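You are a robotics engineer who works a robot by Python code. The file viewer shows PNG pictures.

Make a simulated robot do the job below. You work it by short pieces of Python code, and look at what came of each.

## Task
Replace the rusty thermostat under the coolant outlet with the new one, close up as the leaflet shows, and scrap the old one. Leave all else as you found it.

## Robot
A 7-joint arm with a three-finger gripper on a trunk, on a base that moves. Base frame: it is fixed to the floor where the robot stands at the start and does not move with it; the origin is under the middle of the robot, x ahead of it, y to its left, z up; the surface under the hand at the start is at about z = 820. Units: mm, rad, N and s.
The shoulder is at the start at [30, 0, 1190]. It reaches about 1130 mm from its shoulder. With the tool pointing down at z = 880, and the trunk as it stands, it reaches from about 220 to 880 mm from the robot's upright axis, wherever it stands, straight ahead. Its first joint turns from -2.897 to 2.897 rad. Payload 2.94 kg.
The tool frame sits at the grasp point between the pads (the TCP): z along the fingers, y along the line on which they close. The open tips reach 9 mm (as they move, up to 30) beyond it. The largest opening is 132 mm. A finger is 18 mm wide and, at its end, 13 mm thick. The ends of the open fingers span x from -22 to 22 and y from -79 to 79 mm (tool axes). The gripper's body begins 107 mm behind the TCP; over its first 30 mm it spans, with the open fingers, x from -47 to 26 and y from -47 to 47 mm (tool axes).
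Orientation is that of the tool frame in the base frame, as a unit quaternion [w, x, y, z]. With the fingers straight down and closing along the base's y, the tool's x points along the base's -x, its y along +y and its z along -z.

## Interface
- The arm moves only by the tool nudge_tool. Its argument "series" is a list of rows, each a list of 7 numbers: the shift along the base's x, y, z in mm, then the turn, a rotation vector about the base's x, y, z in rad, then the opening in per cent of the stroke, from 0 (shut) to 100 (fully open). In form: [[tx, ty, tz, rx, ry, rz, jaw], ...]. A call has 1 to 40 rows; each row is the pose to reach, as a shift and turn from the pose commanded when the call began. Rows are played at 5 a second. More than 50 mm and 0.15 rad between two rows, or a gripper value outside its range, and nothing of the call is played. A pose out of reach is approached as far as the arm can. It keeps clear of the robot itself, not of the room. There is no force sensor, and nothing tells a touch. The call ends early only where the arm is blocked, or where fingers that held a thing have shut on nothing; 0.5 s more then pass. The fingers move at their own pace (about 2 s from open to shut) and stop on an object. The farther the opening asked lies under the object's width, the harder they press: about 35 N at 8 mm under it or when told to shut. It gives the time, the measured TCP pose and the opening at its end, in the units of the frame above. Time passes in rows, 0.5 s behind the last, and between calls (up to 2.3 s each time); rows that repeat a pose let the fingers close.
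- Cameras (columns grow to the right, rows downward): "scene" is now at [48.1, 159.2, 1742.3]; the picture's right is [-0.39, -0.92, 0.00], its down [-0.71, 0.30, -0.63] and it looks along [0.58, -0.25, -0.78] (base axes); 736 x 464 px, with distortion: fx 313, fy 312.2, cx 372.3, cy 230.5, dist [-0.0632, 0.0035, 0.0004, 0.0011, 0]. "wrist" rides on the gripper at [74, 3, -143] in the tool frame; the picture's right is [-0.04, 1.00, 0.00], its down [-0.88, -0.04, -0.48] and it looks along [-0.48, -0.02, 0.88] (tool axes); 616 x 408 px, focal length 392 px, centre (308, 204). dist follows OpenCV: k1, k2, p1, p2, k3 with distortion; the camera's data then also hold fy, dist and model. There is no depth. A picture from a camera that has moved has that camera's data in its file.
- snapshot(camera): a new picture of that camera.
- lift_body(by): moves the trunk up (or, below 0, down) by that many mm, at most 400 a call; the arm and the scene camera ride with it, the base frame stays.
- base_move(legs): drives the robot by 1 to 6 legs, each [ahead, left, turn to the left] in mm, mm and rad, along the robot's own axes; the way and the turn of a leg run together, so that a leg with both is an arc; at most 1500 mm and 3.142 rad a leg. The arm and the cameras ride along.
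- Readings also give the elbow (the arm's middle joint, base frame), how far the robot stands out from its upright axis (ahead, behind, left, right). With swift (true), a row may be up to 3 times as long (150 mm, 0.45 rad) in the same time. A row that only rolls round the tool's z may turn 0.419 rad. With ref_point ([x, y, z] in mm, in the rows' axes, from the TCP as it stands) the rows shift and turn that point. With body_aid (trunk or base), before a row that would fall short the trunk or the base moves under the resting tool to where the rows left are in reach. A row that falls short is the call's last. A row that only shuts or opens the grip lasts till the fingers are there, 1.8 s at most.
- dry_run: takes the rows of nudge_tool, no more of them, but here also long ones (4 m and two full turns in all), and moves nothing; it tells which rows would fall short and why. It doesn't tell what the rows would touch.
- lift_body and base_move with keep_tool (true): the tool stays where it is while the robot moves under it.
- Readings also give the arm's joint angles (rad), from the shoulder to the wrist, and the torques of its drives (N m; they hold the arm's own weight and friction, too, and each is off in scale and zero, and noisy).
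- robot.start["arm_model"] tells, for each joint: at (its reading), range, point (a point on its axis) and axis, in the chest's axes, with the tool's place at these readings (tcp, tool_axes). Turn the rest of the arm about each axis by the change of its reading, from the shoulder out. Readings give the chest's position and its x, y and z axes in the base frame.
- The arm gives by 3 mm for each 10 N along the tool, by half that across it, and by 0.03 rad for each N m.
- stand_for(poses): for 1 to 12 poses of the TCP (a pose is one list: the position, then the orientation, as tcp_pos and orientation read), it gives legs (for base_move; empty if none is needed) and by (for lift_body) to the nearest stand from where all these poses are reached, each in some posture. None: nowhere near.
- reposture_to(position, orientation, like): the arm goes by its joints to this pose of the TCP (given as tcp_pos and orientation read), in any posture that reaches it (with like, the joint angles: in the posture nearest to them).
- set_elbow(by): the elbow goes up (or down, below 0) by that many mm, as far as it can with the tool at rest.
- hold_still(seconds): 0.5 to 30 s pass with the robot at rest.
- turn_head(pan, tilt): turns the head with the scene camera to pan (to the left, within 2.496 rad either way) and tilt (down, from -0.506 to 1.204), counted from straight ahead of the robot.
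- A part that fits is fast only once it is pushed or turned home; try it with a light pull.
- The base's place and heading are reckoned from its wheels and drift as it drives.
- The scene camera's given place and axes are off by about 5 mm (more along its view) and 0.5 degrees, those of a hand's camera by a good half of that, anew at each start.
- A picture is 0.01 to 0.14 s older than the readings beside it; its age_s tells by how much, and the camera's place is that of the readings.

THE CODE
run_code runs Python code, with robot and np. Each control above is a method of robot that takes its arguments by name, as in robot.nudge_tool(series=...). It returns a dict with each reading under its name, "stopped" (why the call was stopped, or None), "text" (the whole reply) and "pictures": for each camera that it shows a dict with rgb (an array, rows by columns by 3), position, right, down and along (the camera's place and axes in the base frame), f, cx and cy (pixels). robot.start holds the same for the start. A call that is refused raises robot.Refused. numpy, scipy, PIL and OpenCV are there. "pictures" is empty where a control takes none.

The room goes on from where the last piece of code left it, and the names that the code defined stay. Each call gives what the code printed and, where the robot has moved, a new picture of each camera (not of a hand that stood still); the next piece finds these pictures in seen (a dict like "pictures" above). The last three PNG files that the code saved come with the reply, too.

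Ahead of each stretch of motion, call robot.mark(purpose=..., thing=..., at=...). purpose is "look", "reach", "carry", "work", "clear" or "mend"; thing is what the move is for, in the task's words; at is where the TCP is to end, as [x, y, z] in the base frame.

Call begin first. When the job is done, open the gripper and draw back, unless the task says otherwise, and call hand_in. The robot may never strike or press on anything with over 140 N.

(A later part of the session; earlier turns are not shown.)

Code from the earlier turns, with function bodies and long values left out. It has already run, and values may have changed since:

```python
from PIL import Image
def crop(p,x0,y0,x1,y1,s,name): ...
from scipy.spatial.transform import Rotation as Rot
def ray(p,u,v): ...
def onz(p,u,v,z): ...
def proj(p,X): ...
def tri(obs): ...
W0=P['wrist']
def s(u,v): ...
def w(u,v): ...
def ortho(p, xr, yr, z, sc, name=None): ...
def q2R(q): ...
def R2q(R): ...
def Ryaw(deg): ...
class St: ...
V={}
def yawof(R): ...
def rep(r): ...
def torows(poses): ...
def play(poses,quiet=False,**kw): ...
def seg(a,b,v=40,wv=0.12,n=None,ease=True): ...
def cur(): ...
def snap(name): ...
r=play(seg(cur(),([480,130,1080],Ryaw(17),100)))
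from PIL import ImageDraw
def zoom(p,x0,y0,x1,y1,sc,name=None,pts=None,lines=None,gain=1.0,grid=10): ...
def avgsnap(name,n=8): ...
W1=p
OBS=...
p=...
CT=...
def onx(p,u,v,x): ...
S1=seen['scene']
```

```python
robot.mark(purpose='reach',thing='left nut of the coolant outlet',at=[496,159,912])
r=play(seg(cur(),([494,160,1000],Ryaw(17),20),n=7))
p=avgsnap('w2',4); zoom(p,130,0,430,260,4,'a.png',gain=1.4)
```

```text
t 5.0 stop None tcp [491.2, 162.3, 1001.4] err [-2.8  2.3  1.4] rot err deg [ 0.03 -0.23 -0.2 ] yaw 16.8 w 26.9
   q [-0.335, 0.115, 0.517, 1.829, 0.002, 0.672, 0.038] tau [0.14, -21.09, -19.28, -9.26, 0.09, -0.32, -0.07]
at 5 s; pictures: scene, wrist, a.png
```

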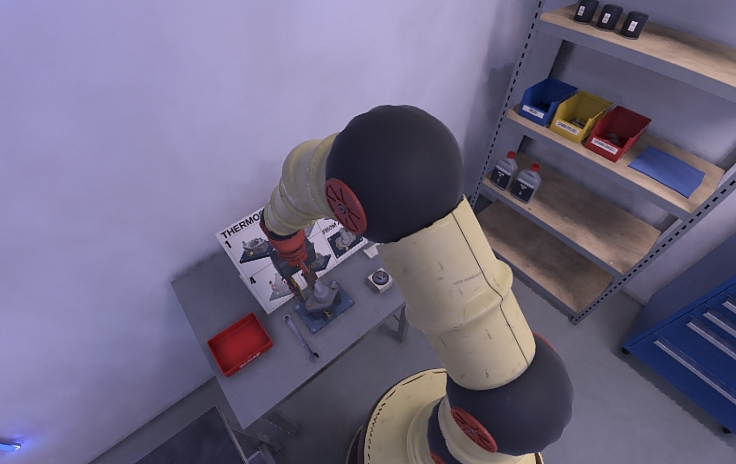

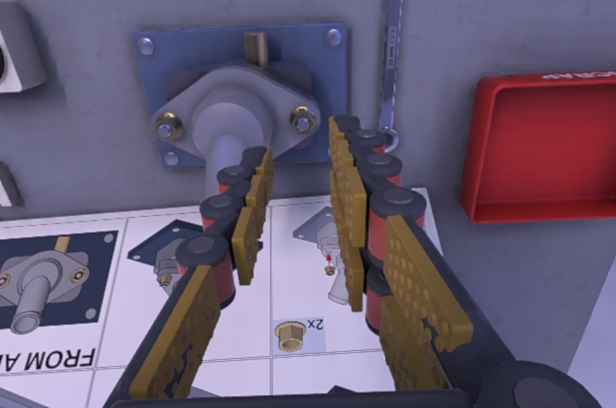

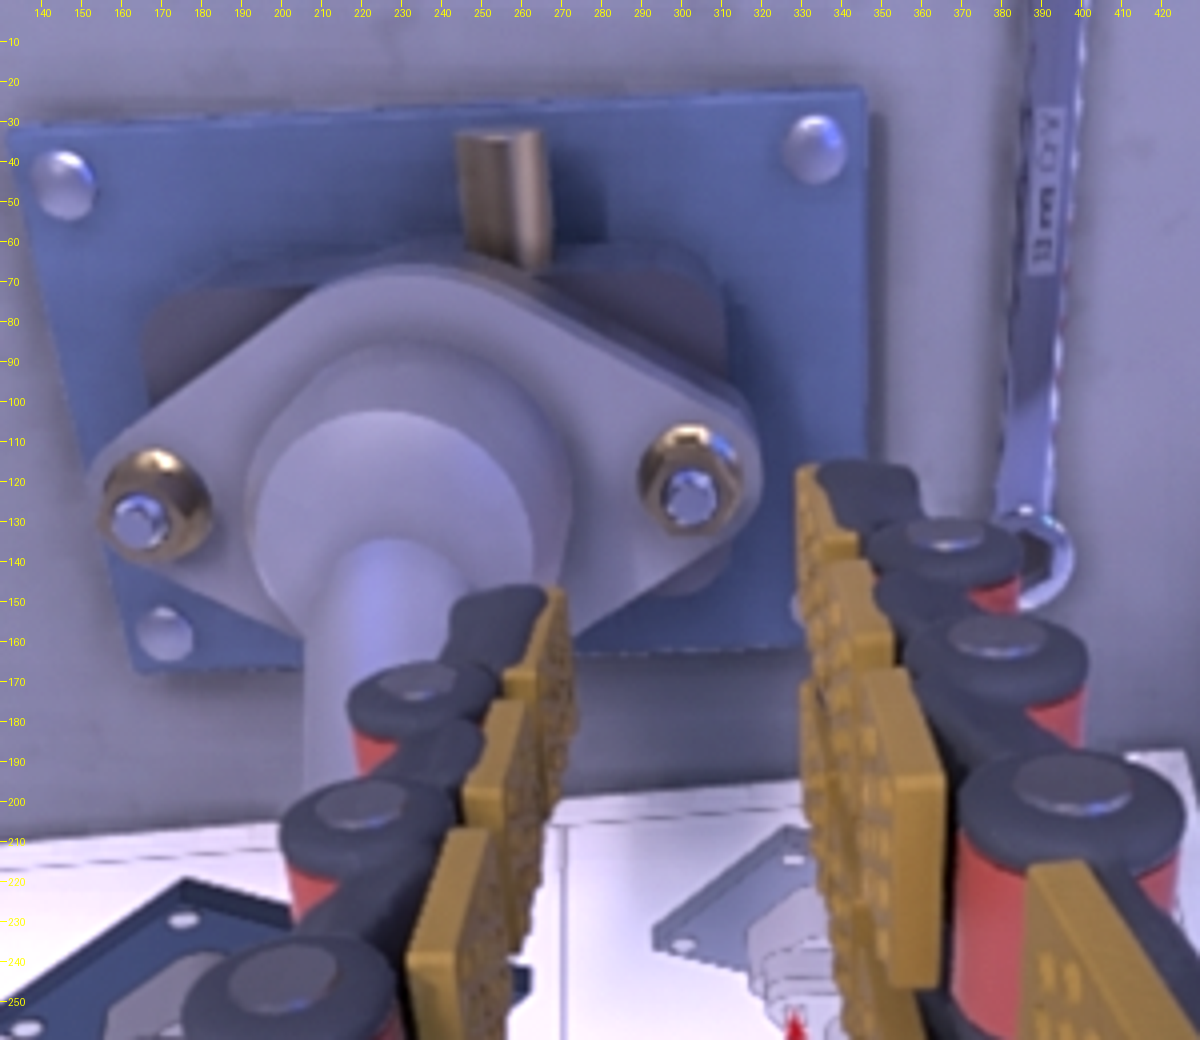

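```python
from scipy.optimize import least_squares
OBS['studR']['w2']=(163.7,130.7); OBS['scrFR']['w2']=(145.7,46)
OBS['studL']={'w1':(334.6,119.3),'w2':(302.3,125.2)}
OBS['scrFL']={'w1':(355.5,50.7),'w2':(333.3,37)}
OBS['scrBR']={'w1':(222.3,146.5),'w2':(170.7,158)}
OBS['plFL']={'w1':(365.8,38.4),'w2':(345.7,21.7)}
OBS['plBR']={'w1':(215.3,154.7),'w2':(163.3,167.7)}
OBS['nutR']={'w0':(537.8,119),'w1':(231.5,119.5),'w2':(168.7,126)}
OBS['nutL']={'w1':(334,115),'w2':(302.3,119.7)}
# finger features (tool frame): (x,y,z or None),uv
FING=[((22,66.1,'zo'),(465,126)),((4,66.1,'zo'),(458.5,168)),((-4,66.1,'zo'),(456,185)),((-22,66.1,'zo'),(450,221)),((9,-66.1,'zo'),(141.3,169.5)),((-9,-66.1,'zo'),(150.5,207)),
((22,13.3,'zc'),(329,117)),((-4,13.3,'zc'),(330,171)),((9,-13.3,'zc'),(270.7,147.5)),((-9,-13.3,'zc'),(274,182))]
RC0=Rot.from_matrix(np.stack([CT['right'],CT['down'],CT['along']],1))
def mkcam(pos,Rc,rgb=None):
    m=Rc.as_matrix(); return {'position':np.array(pos),'right':m[:,0],'down':m[:,1],'along':m[:,2],'f':391.6,'cx':CX,'cy':CY,'rgb':rgb}
CX,CY=307.5,203.5
def BA(verbose=True,fw=1.5):
    global MP,MR,PT,CT2
    views=sorted({n for o in OBS.values() for n in o}); names=list(OBS)
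    x0=np.concatenate([np.zeros(6),[9,30],np.zeros(6*len(views))]+[PT[k] if 'PT' in globals() and k in PT else tri([(V[n],*uv) for n,uv in OBS[k].items()])[0] for k in names])
    def un(x):
        mp=np.array([74,3,-143.])+x[:3]; mr=Rot.from_rotvec(x[3:6]/300)*RC0
        cams={};tp={}
        for i,n in enumerate(views):
            d=x[8+6*i:14+6*i]; p,R,_=V[n]['cmd']; p=p+d[:3];R=Rot.from_rotvec(d[3:]/300)*R
            cams[n]=mkcam(p+R.apply(mp),R*mr,V[n]['rgb']); tp[n]=(p,R)
        return mp,mr,cams,tp,x[8+6*len(views):].reshape(-1,3)
    def res(x):
        mp,mr,cams,tp,X=un(x); o=[x[:3]/3,x[3:6]/1.6,[(x[6]-9)/1,(x[7]-29.7)/1]]
        for i in range(len(views)):
            d=x[8+6*i:14+6*i]; o+=[d[:3]/0.6,d[3:]/0.8]
        ct=mkcam(mp,mr)
        for (a,b,c),uv in FING: o.append((proj(ct,[a,b,x[6] if c=='zo' else x[7]])[0]-uv)/fw)
        for k,Xk in zip(names,X):
            for n,uv in OBS[k].items(): o.append((proj(cams[n],Xk)[0]-uv)/0.4)
        return np.concatenate(o)
    sol=least_squares(res,x0,loss='soft_l1'); x=sol.x
    MP,MR,cams,tp,X=un(x); PT=dict(zip(names,X)); CT2=mkcam(MP,MR)
    for n in views: V[n]['cam']=cams[n]; V[n]['tp']=tp[n]
    if verbose:
        print('mount',MP,np.degrees(x[3:6]/300),'tips',x[6:8],'cost',sol.cost)
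        for i,n in enumerate(views): print(n,x[8+6*i:11+6*i],np.degrees(x[11+6*i:14+6*i]/300))
        for k in names: print(k,PT[k],np.array([np.linalg.norm(proj(cams[n],PT[k])[0]-uv) for n,uv in OBS[k].items()]))
        print('fing',[np.round(proj(CT2,[a,b,x[6] if c=='zo' else x[7]])[0]-uv,1).tolist() for (a,b,c),uv in FING])
BA()
print(np.linalg.norm(PT['studL']-PT['studR']),np.linalg.norm(PT['scrFL']-PT['scrFR']),np.linalg.norm(PT['scrBR']-PT['scrFR']))
zoom(V['w2'],282,98,324,142,20,'a.png',gain=2,grid=5)
zoom(V['w2'],148,104,190,148,20,'b.png',gain=2,grid=5)
zoom(V['w2'],260,305,340,365,12,'c.png',gain=1.3,grid=5)
```

```text
mount [  71.76    5.81 -141.19] [-0.05 -0.19  0.04] tips [ 9.06 29.46] cost 7.07000758042267
w0 [0.03 0.06 0.04] [ 0.02 -0.01  0.01]
w1 [ 0.42 -0.27  0.13] [-0.05 -0.12 -0.01]
w2 [-0.49  0.2  -0.17] [ 0.03  0.07 -0.03]
studR [524.01  75.17 895.17] [0.36 0.59 0.17]
dot [518.27 -77.88 870.48] [0.08 0.07]
scrFR [488.68  37.73 827.97] [0.12 0.23 0.08]
tray1 [ 642.11 -160.21  828.87] [0.6  0.39]
tray2 [657.11 -72.86 829.61] [0.04 0.04]
tray3 [ 681.03 -149.42  828.7 ] [0.29 0.23]
plFR [481.5   25.59 823.5 ] [0.15 0.13]
studL [498.12 161.25 894.6 ] [0.01 0.  ]
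scrFL [448.08 171.82 823.88] [0.19 0.15]
scrBR [573.93  64.01 828.92] [0.05 0.04]
plFL [435.68 177.97 822.35] [0.16 0.12]
plBR [586.7   57.56 824.95] [0.04 0.03]
nutR [523.34  75.57 886.68] [0.33 0.4  0.08]
nutL [496.85 160.84 886.66] [0.11 0.08]
fing [[-0.1, -0.1], [-0.1, -0.1], [-0.2, 0.2], [0.2, 0.3], [-0.2, 0.0], [0.7, 0.2], [-0.4, -0.1], [-0.5, -0.3], [0.5, -0.4], [0.5, 0.4]]
89.89194112263017 140.16170267525666 89.22047021418855
at 5 s; pictures: a.png, b.png, c.png
```

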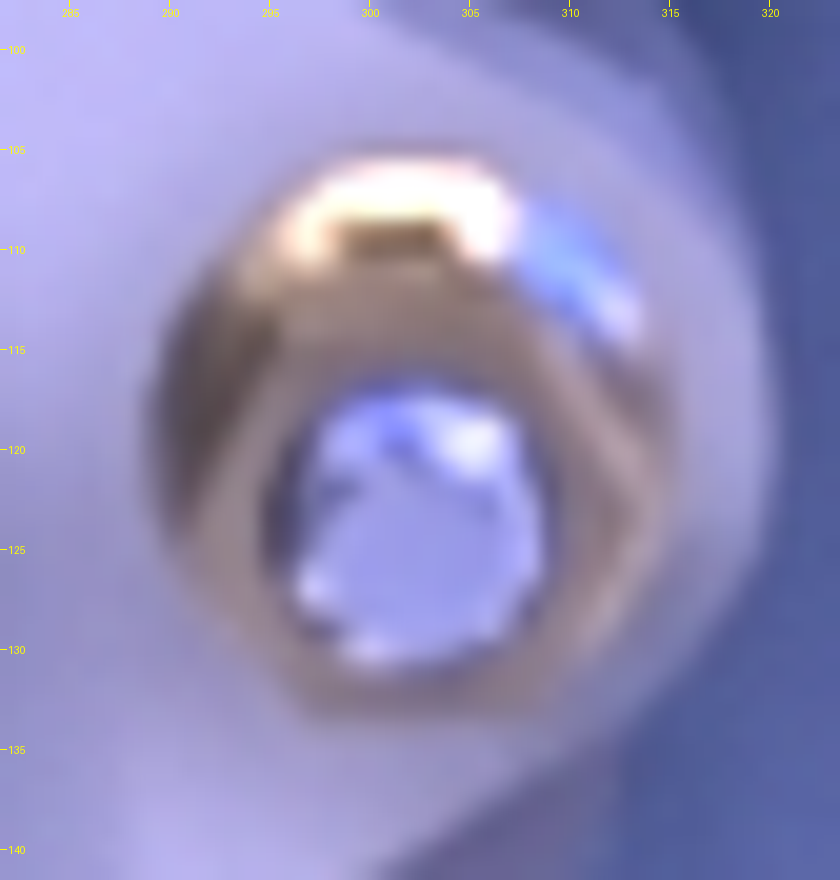

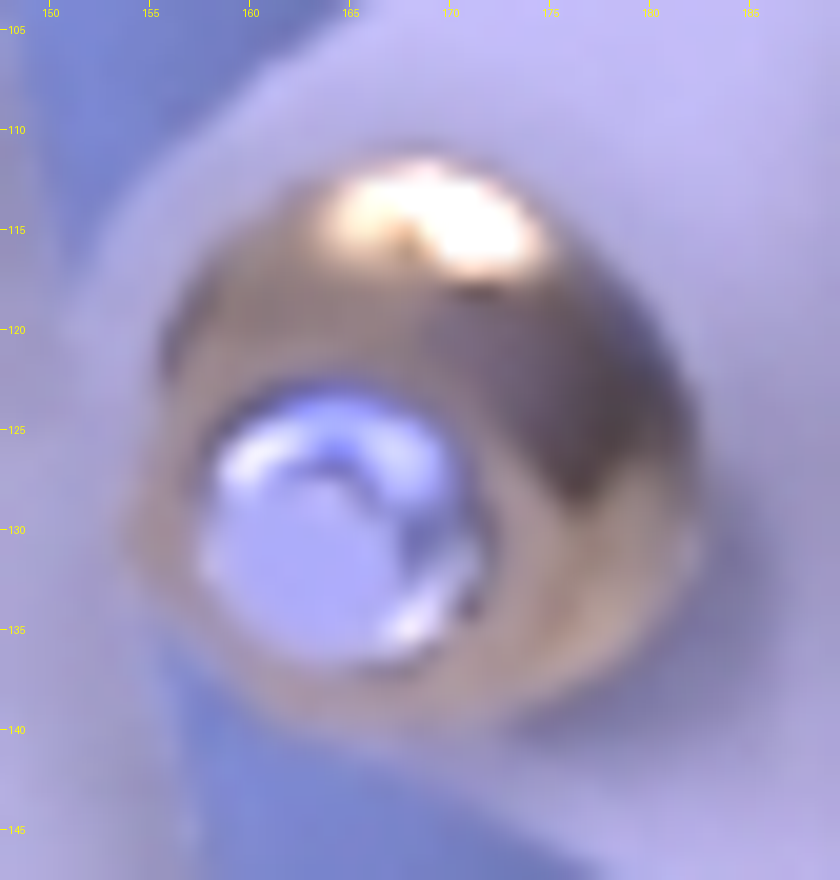

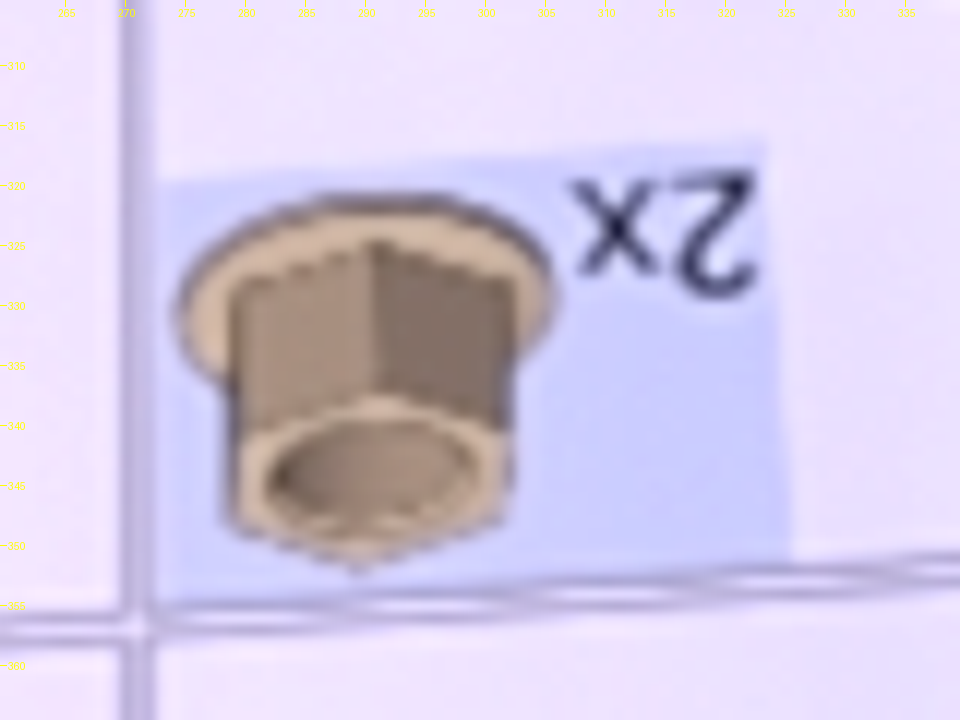

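```python
HA=np.radians(16.8); U=np.array([np.cos(HA),np.sin(HA),0]); Vv=np.array([-np.sin(HA),np.cos(HA),0]); Z=np.array([0,0,1.])
C=(PT['studL']+PT['studR'])/2; C[2]=0
def H(a,b,z): return C+a*U+b*Vv+z*Z
def circ(c,r,n=48,ax=None,ph=0):
    t=np.linspace(0,2*np.pi,n+1)+np.radians(ph)
    e1,e2=np.array([1.,0,0]),np.array([0,1.,0])
    if ax is not None:
        ax=ax/np.linalg.norm(ax); e1=np.cross(Vv,ax); e1/=np.linalg.norm(e1); e2=np.cross(ax,e1)
    return np.array(c)+r*(np.outer(np.cos(t),e1)+np.outer(np.sin(t),e2))
def hexa(c,ph,af=13): return circ(c,af/np.sqrt(3),6,ph=ph)
def model(zf=880,zd=905,rb=26,rt=22,tilt=30,L=75,zp=897,phL=17+30,phR=17+30,zn=891):
    ax=np.sin(np.radians(tilt))*U+np.cos(np.radians(tilt))*Z
    o=[circ(H(0,0,zf),rb),circ(H(0,0,zd),rt),circ(H(0,0,zf),36)]
    for b,ph in((45,phL),(-45,phR)):
        o+=[circ(H(0,b,zf),12),circ(H(0,b,zf+1),8.7),(hexa(H(0,b,zn),ph),'red')]
    o+=[(circ(H(0,0,zp)+ax*l,15,ax=ax),'cyan') for l in (L/2,L)]
    return o
M=model()
zoom(V['w2']['cam'],140,55,330,215,6,'a.png',gain=1.5,lines=M)
zoom(V['w1']['cam'],210,65,360,215,7,'b.png',gain=1.5,lines=M)
zoom(V['w0']['cam'],506,55,616,195,8,'c.png',gain=1.5,lines=M)
```

```text
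at 5 s; pictures: a.png, b.png, c.png
```

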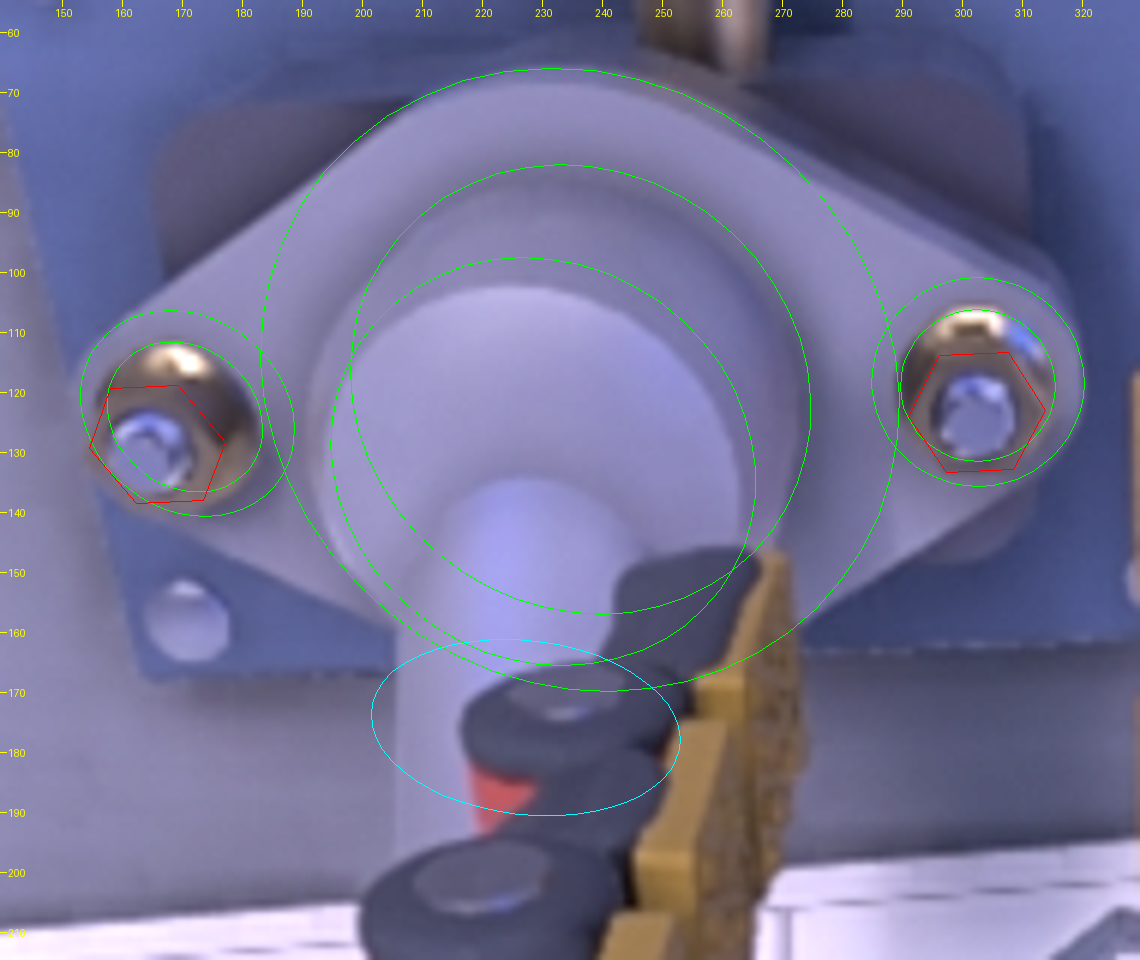

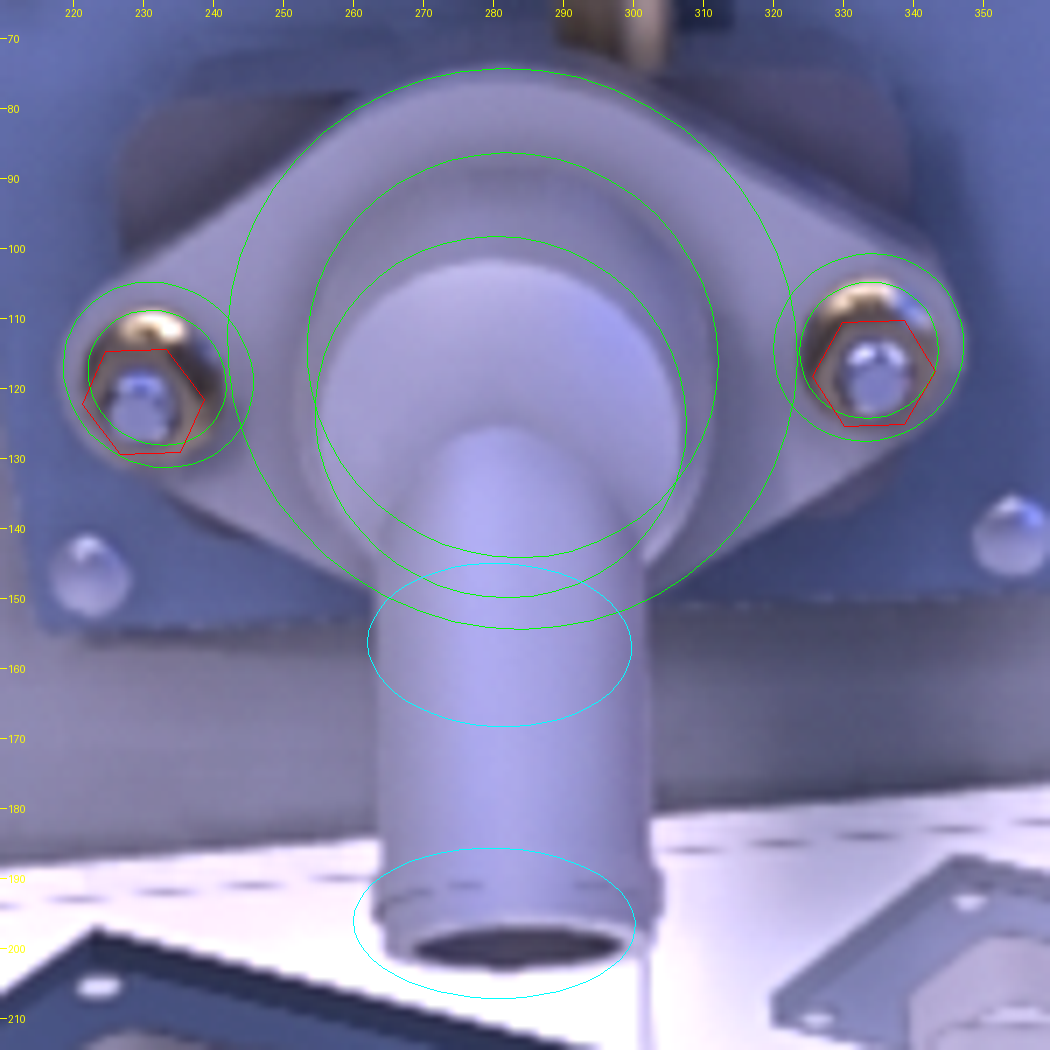

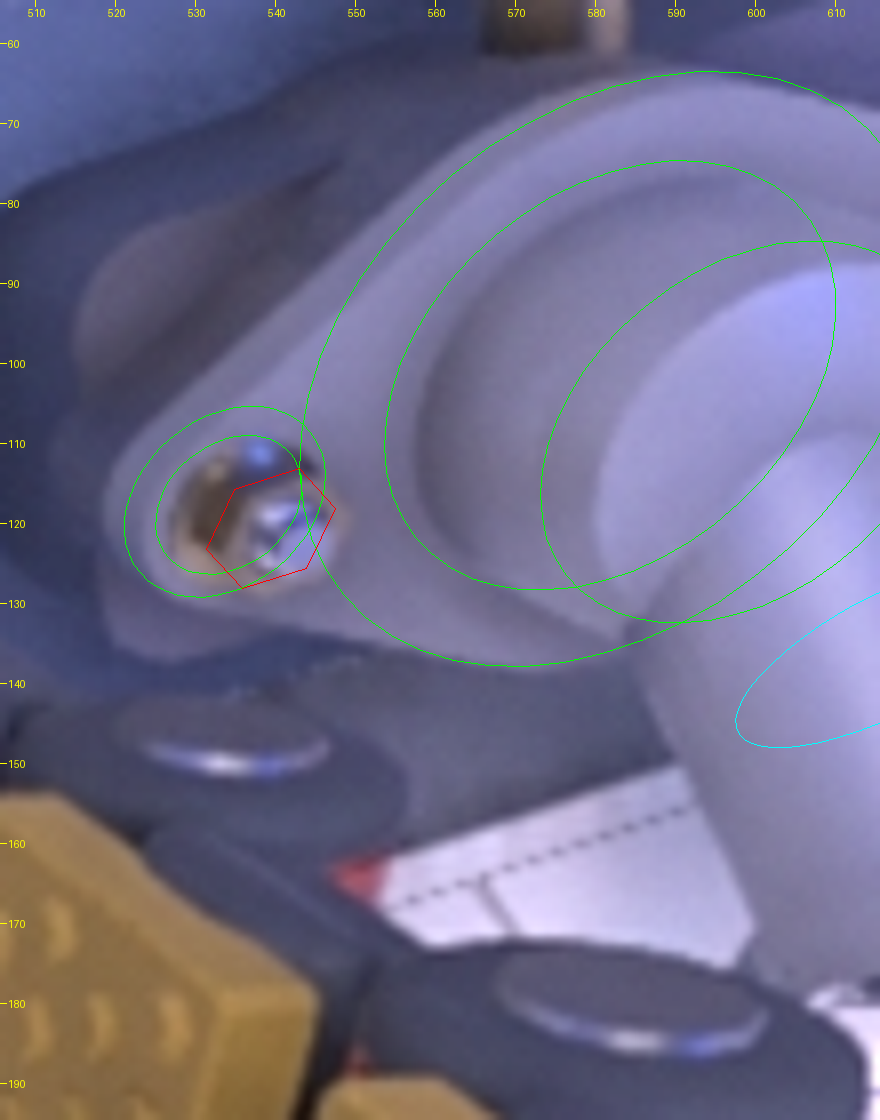

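```python
def fitcirc(obs,c0,r0,fixxy=False,fixz=False,fixr=False):
    def un(x): return np.array([c0[0] if fixxy else x[0],c0[1] if fixxy else x[1],c0[2] if fixz else x[2]]),(r0 if fixr else x[3])
    def res(x):
        c,r=un(x); return np.array([np.linalg.norm((onz(V[n]['cam'],u,v,c[2])-c)[:2])-r for n,l in obs.items() for u,v in l])
    s_=least_squares(res,[*c0,r0]); return (*un(s_.x),np.std(s_.fun))
print(C)
print('dome top',fitcirc({'w2':[(225,102.3),(192.7,130),(262.5,137),(203,110),(252,113.5)],'w1':[(280,101.5),(255,125),(306.5,127),(263,140.5),(301,142)],'w0':[(580.5,118),(610,87.7),(590,97),(583,131)]},H(0,0,910),21))
print('dome base',fitcirc({'w2':[(232,85),(272,122)],'w1':[(282,88.7),(311,118)],'w0':[(557.5,112),(590,77),(570,87),(563,125)]},H(0,0,885),25,fixxy=True))
def model(zf=883,zd=913,rb=25,rt=21,tilt=35,L=66,zp=906,phL=17+30,phR=17+30-17,zn=893):
    ax=np.sin(np.radians(tilt))*U+np.cos(np.radians(tilt))*Z
    o=[circ(H(0,0,zf),rb),circ(H(0,0,zd),rt),circ(H(0,0,zf),35),(circ(H(0,0,900),25),'yellow')]
    for b,ph in((45,phL),(-45,phR)):
        o+=[circ(H(0,b,zf),12),circ(H(0,b,zf+1),8.7),(hexa(H(0,b,zn),ph),'red')]
    o+=[(circ(H(0,0,zp)+ax*l,14.5,ax=ax),'cyan') for l in (L/4,L/2,.75*L,L)]
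    return o
M=model()
zoom(V['w2']['cam'],140,55,330,215,6,'a.png',gain=1.5,lines=M)
zoom(V['w1']['cam'],210,65,360,215,7,'b.png',gain=1.5,lines=M)
zoom(V['w0']['cam'],506,55,616,195,8,'c.png',gain=1.5,lines=M)
for n,u,v,x in [('thumb back tip',243,152,9),('thumb j1 back',217,177,9),('j1 c',234,172,10),('j2 back',199.5,208,9),('j2 c',219,201,11),('j3 back',175.5,255,9),('j3 c',200,243,11),('A back',358,119,22),('A j1 back',384,138,22)]:
    print(n,onx(CT2,u,v,x))
```

```text
[511.07 118.21   0.  ]
dome top (array([510.61, 118.21, 912.14]), np.float64(20.708653982493775), np.float64(0.7488159174737504))
dome base (array([511.07, 118.21, 885.1 ]), np.float64(25.05674273960543), np.float64(0.24067624755228367))
thumb back tip [  9.   -25.66  24.64]
thumb j1 back [  9.   -32.11  -1.57]
j1 c [ 10.   -25.61   0.35]
j2 back [  9.   -33.02 -26.33]
j2 c [ 11.   -26.27 -25.62]
j3 back [  9.   -33.27 -52.89]
j3 c [ 11.   -26.7  -50.38]
A back [22.   25.73 24.41]
A j1 back [22.   32.51 -1.09]
at 5 s; pictures: a.png, b.png, c.png
```

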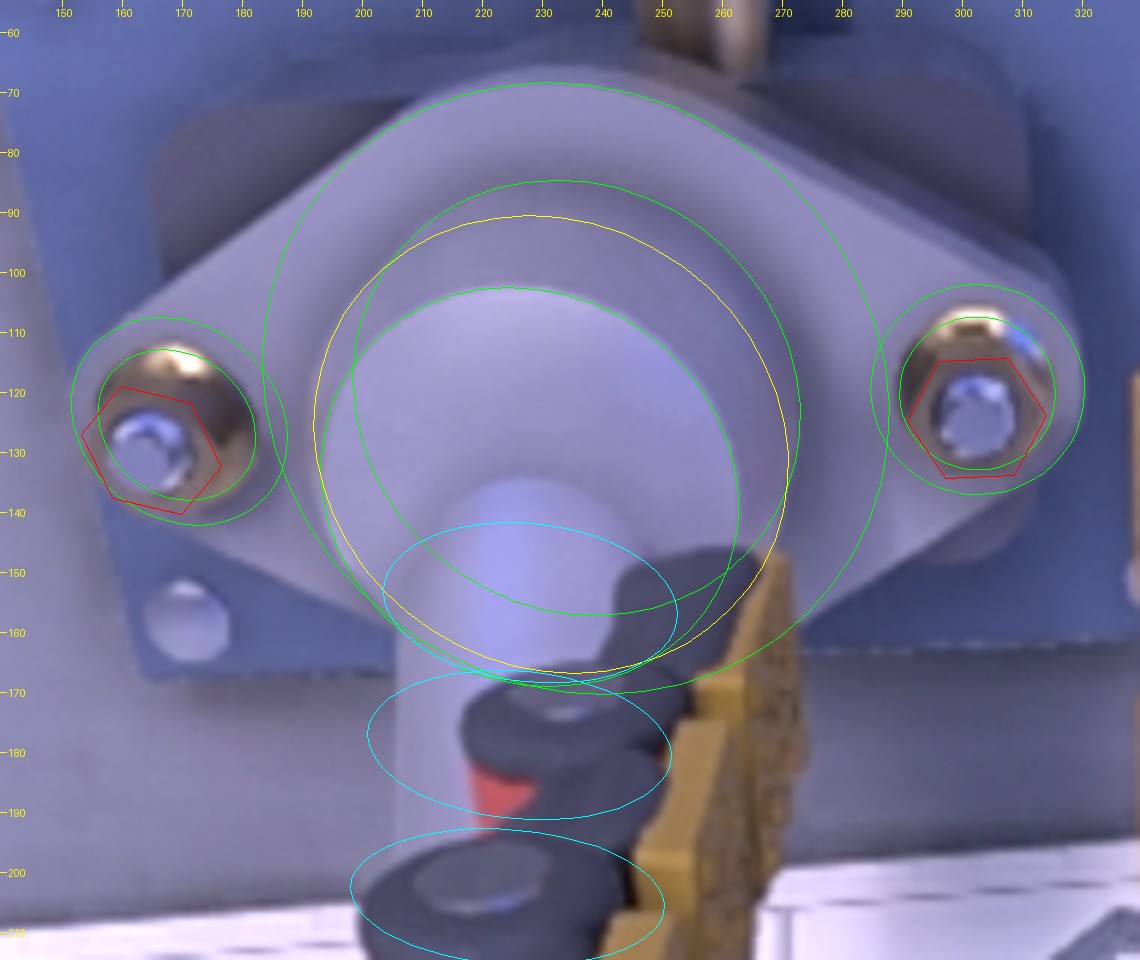

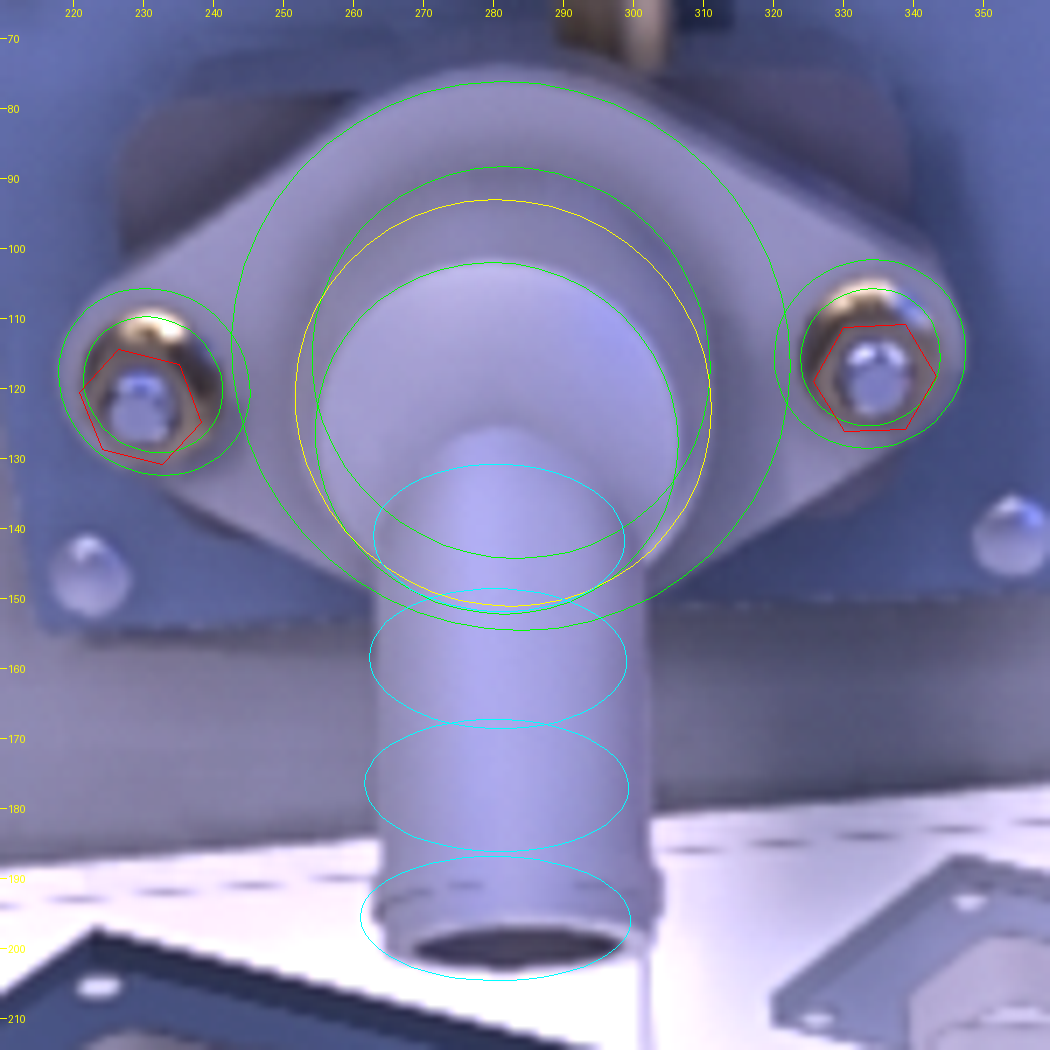

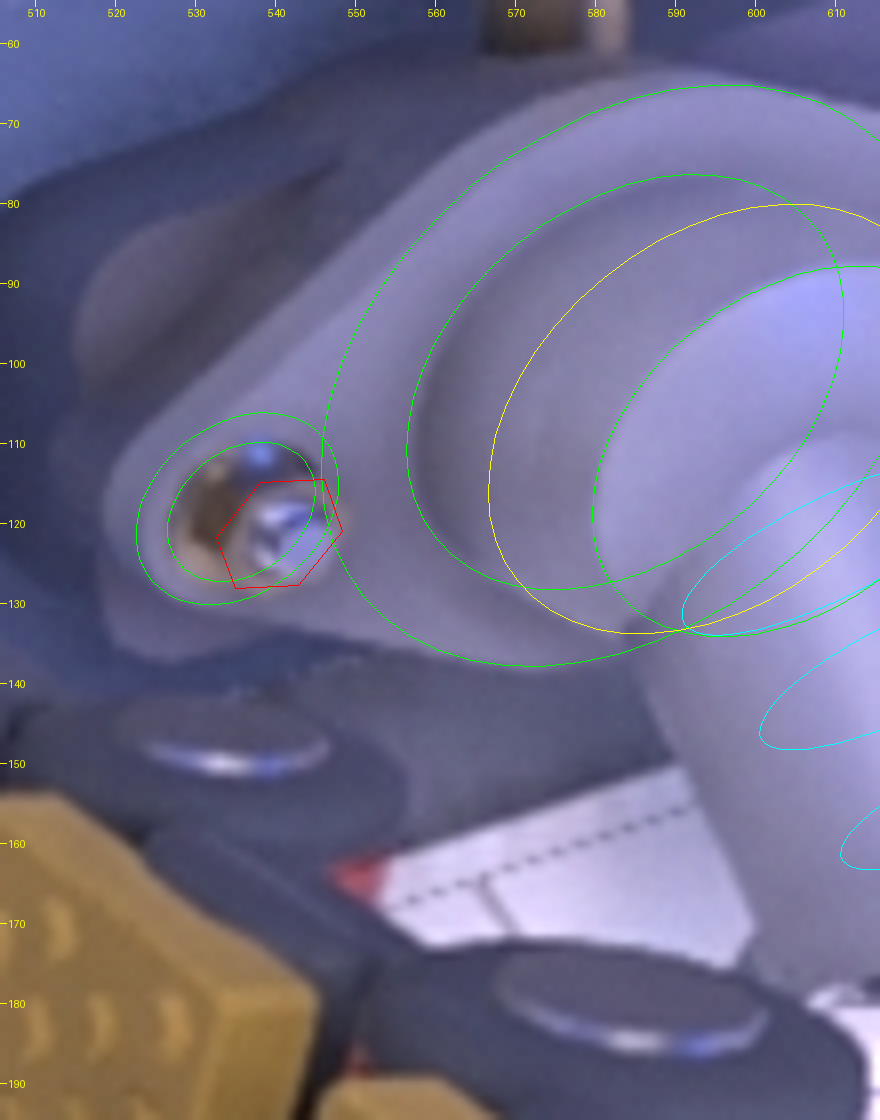

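```python
def J(mm): return mm/132.2*100
NL=H(0,45,0); NR=H(0,-45,0)
def npose(N,yaw,ztip,d,mm):
    R=Ryaw(yaw); return (np.array([N[0],N[1],ztip+29.7])+d*R.apply([1,0,0]),R,J(mm))
tgt=npose(NL,-73,903,6.5,22)
print(robot.dry_run(series=torows([tgt]))['text'])
mid=npose(NL,-73,925,9,22)
r=play(seg(cur(),mid,wv=0.145)+seg(mid,tgt,n=2))
p=avgsnap('w3',4)
def guess(n):
    p_,R,_=V[n]['cmd']; V[n]['cam']=mkcam(p_+R.apply(MP),R*MR,V[n]['rgb']); return V[n]['cam']
zoom(guess('w3'),170,90,430,340,4,'a.png',gain=1.5,lines=model(zf=882,zn=892)[:10],pts=list(PT.values()))
zoom(V['w3'],170,90,430,340,4,'b.png',gain=1.5)
```

```text
every row is in reach
t 8.8 stop None tcp [495.2, 167.6, 934.5] err [-0.96  0.1   1.8 ] rot err deg [-0.09  0.07  0.15] yaw -72.8 w 21.9
   q [-0.346, 0.215, 0.583, 1.791, -0.002, 0.55, 1.62] tau [0.19, -22.57, -19.76, -6.82, -0.01, -0.23, -0.01]
at 9 s; pictures: scene, wrist, a.png, b.png
```

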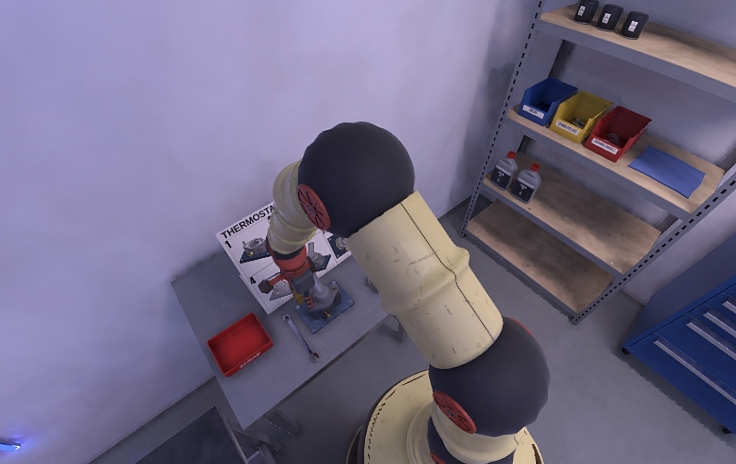

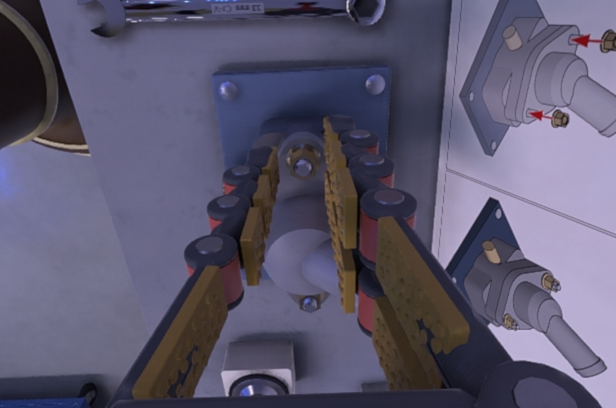

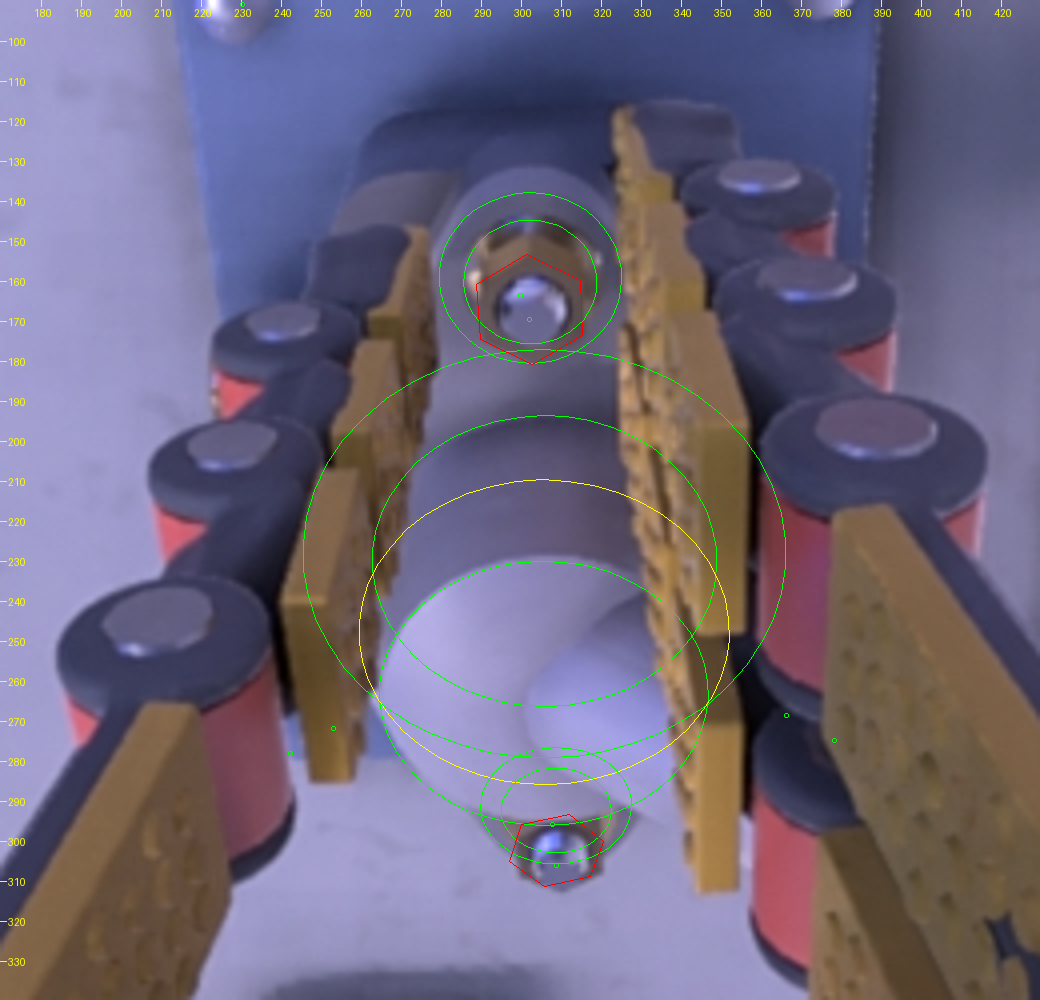

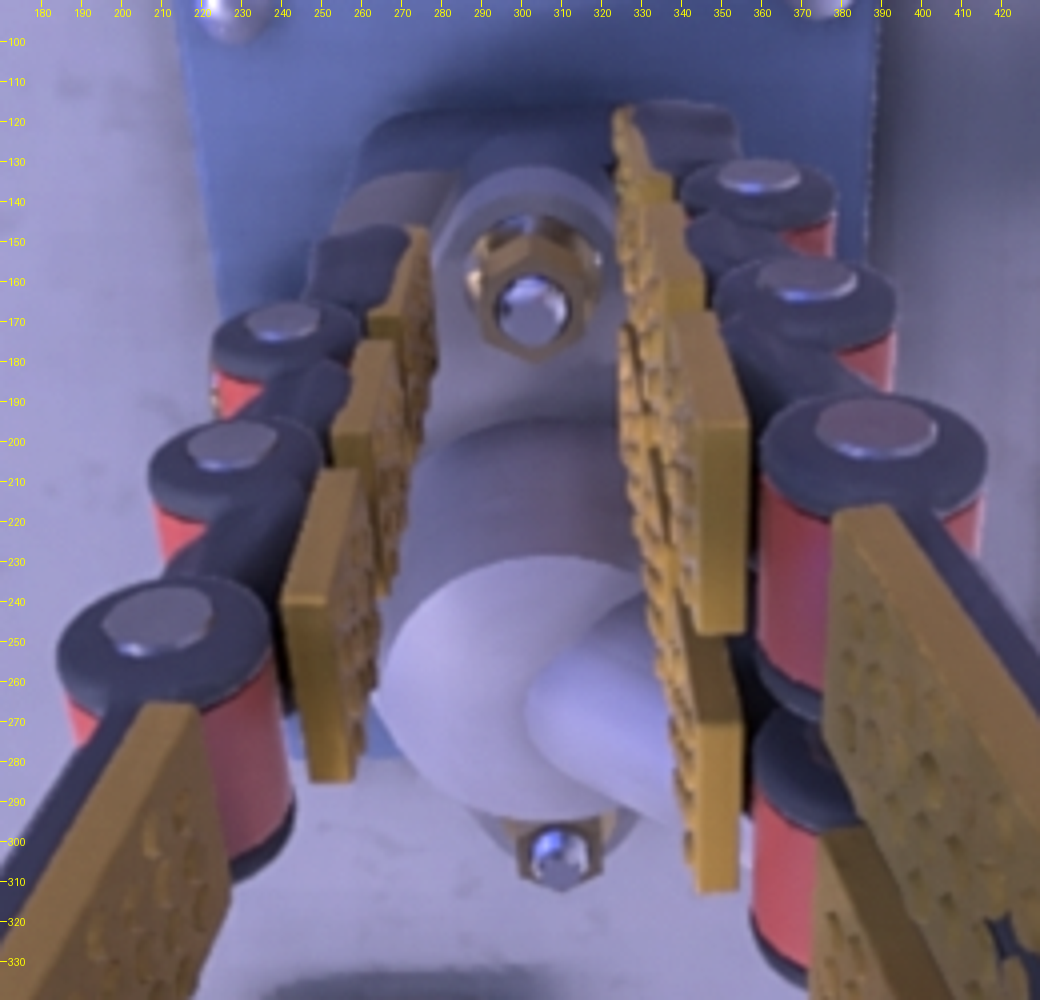

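```python
zoom(V['w3'],200,0,400,120,6,'a.png',gain=1.5)
zoom(V['w3'],275,128,335,190,16,'b.png',gain=1.8,grid=5)
zoom(V['w3'],70,0,270,60,6,'c.png',gain=1.5)
```

```text
at 9 s; pictures: a.png, b.png, c.png
```

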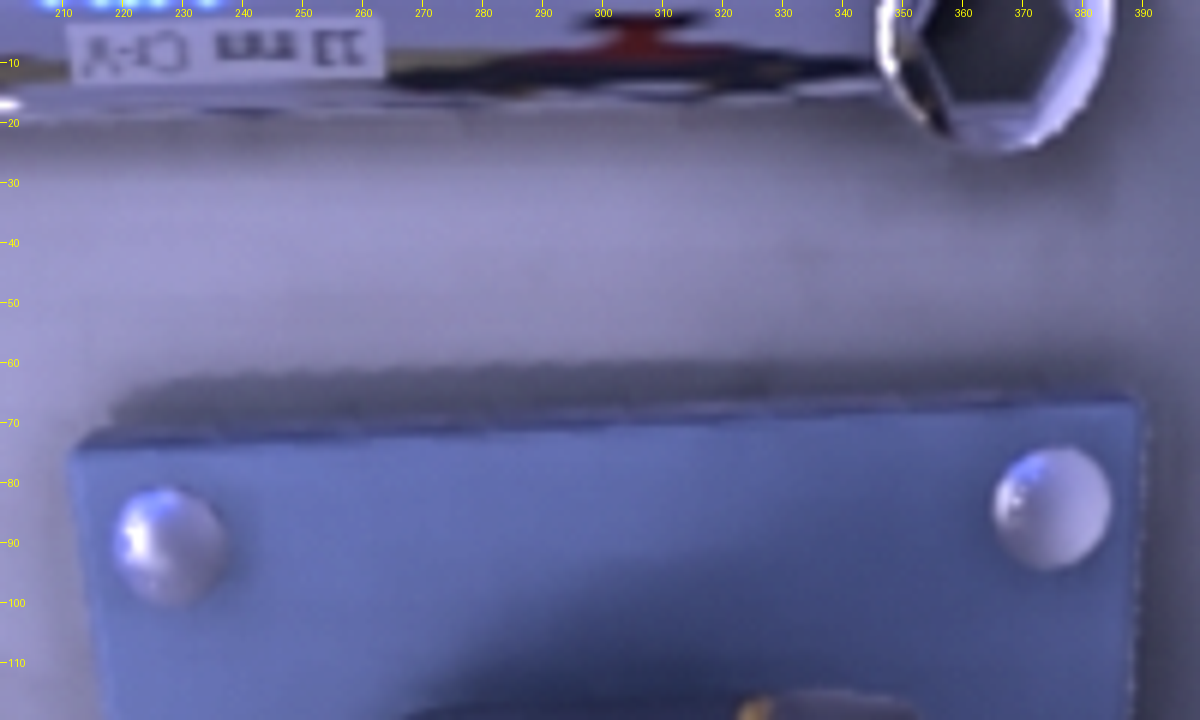

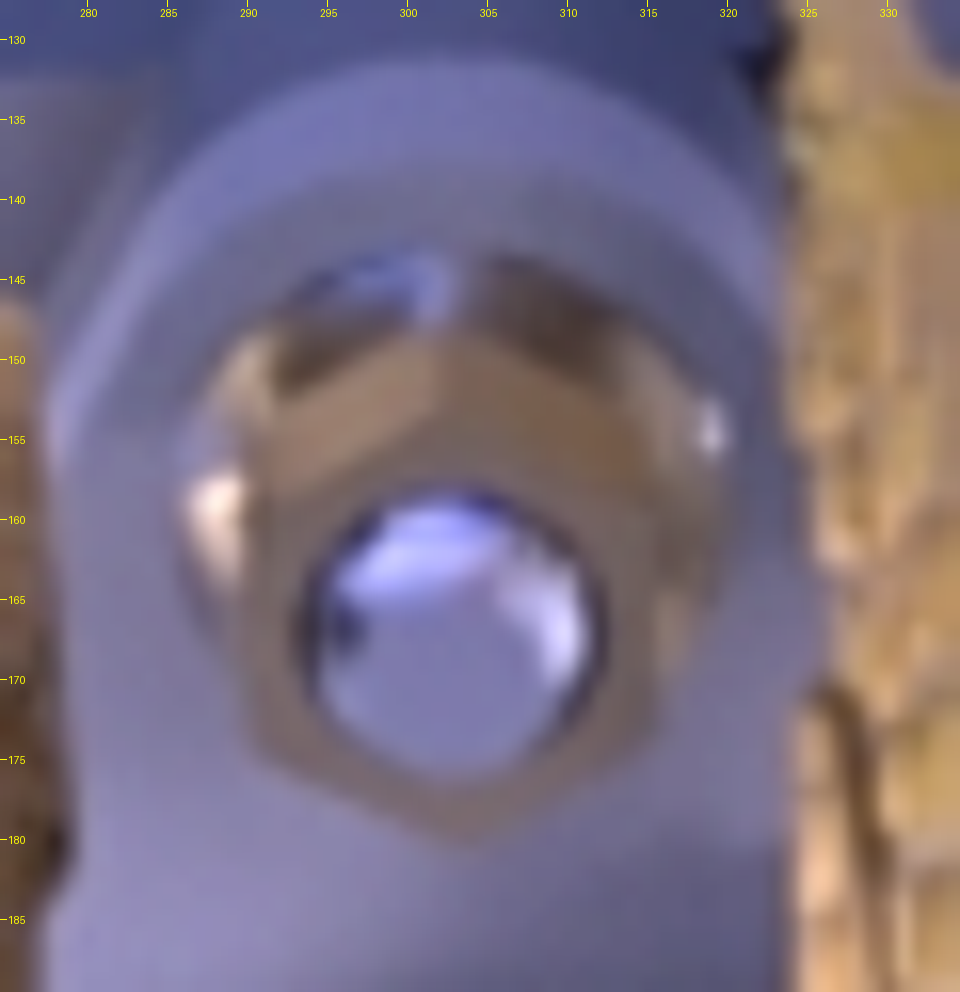

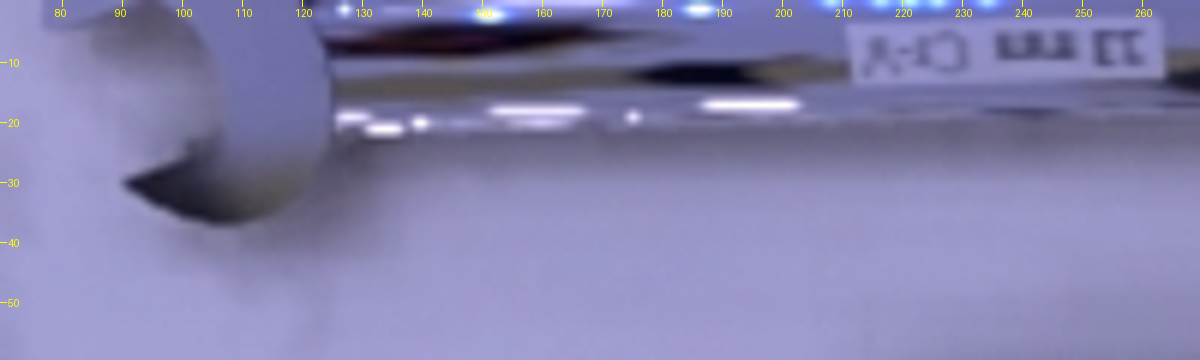

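```python
OBS['studL']['w3']=(302.5,169.6); OBS['scrFL']['w3']=(228,90.7); OBS['scrBL']={'w1':(354,141),'w3':(374.8,84.3)}
OBS['plFL']['w3']=(211,75); OBS['studR']['w3']=(309.2,307)
OBS['nutLtop']={'w2':(302.3,123.6),'w3':(302.6,166.8)}
for k in('nutR','nutL'): OBS.pop(k)
BA()
c=V['w3']['cam']
for n,u,v in [('top corner',302,152.4),('top corner far',303.3,180.5),('hex base corner',302,148),('flange edge',302,143.3),('ear top',302,137.5),('ear bottom',302,131)]:
    rr={'top corner':7.5,'top corner far':-7.5,'hex base corner':7.5,'flange edge':9,'ear top':12,'ear bottom':12}[n]
    o,d=ray(c,u,v); t=((PT['studL']-o)@Vv+rr)/(d@Vv); print(n,(o+t*d))
```

```text
mount [  71.7     4.96 -141.08] [-0.31 -0.2  -0.01] tips [ 9.08 29.44] cost 8.205848826329007
w0 [0.08 0.1  0.04] [ 0.06  0.02 -0.05]
w1 [ 0.34 -0.31  0.23] [-0.05 -0.22 -0.  ]
w2 [-0.23  0.41  0.2 ] [0.03 0.1  0.03]
w3 [-0.17 -0.17 -0.63] [-0.01 -0.03 -0.01]
studR [523.9   76.09 896.39] [0.22 0.33 0.22 0.17]
dot [518.37 -76.64 870.42] [0.11 0.09]
scrFR [488.66  39.02 829.09] [0.14 0.29 0.1 ]
tray1 [ 642.36 -158.85  828.06] [0.55 0.37]
tray2 [657.18 -71.45 829.45] [0.16 0.13]
tray3 [ 681.3  -148.06  827.9 ] [0.36 0.28]
plFR [481.47  26.89 824.66] [0.14 0.12]
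studL [498.04 161.75 895.64] [0.11 0.02 0.05]
scrFL [447.74 172.4  827.24] [0.4  0.09 0.33]
scrBR [574.08  65.05 828.78] [0.04 0.03]
plFL [435.64 178.55 824.49] [0.15 0.12 0.  ]
plBR [586.91  58.6  824.64] [0.05 0.04]
scrBL [534.39 198.67 825.74] [0.15 0.08]
nutLtop [498.1  161.74 892.11] [0.03 0.02]
fing [[0.0, -0.2], [0.0, -0.3], [-0.1, -0.0], [0.3, 0.0], [-0.4, 0.1], [0.5, 0.4], [-0.3, -0.2], [-0.5, -0.3], [0.5, -0.4], [0.4, 0.4]]
top corner [495.96 168.96 891.76]
top corner far [500.29 154.6  892.37]
hex base corner [495.93 168.95 885.64]
flange edge [495.55 170.4  882.88]
ear top [494.81 173.31 882.63]
ear bottom [494.75 173.29 872.2 ]
at 9 s; pictures: none, as the robot has not moved
```

```python
C=(PT['studL']+PT['studR'])/2; C[2]=0
NL=np.array([498.05,161.8,0]); NR=NL-90*Vv; C=NL-45*Vv
def npose(N,yaw,ztip,d,mm):
    R=Ryaw(yaw); return (np.array([N[0],N[1],ztip+29.6])+d*R.apply([1,0,0]),R,J(mm))
a=npose(NL,-73,885.5,6,22); b=npose(NL,-73,885.5,6,0)
r=play(seg(cur(),a,n=3)+[a,b])
avgsnap('g1',2)
robot.mark(purpose='work',thing='left nut: unscrew',at=list(npose(NL,-33,885.5,6,0)[0]))
r=play([npose(NL,y,885.5,6,0) for y in np.linspace(-73,-33,7)[1:]])
avgsnap('g2',2)
def pair(names,box,sc,out,**kw):
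    ims=[zoom(V[n].get('cam') or guess(n),*box,sc,**kw) for n in names]
    W=Image.new('RGB',(sum(i.width for i in ims),ims[0].height)); x=0
    for i in ims: W.paste(i,(x,0)); x+=i.width
    W.save(out)
pair(['g1','g2'],(250,115,360,240),6,'a.png',gain=1.6)
```

```text
t 10.7 stop None tcp [494.5, 169.1, 917.4] err [-1.8   1.56  2.3 ] rot err deg [-0.23 -0.12  0.15] yaw -72.8 w 14.7
   q [-0.349, 0.241, 0.599, 1.78, -0.007, 0.52, 1.627] tau [-0.48, -22.37, -18.08, -5.98, 0.02, -0.37, 0.02]
t 12.3 stop None tcp [492.0, 166.1, 917.0] err [-1.02  1.03  1.9 ] rot err deg [-0.22  0.07  0.12] yaw -32.9 w 13.4
   q [-0.346, 0.234, 0.602, 1.787, -0.005, 0.517, 0.925] tau [0.39, -22.35, -19.45, -5.24, -0.17, -0.1, 0.02]
at 12 s; pictures: scene, wrist, a.png
```

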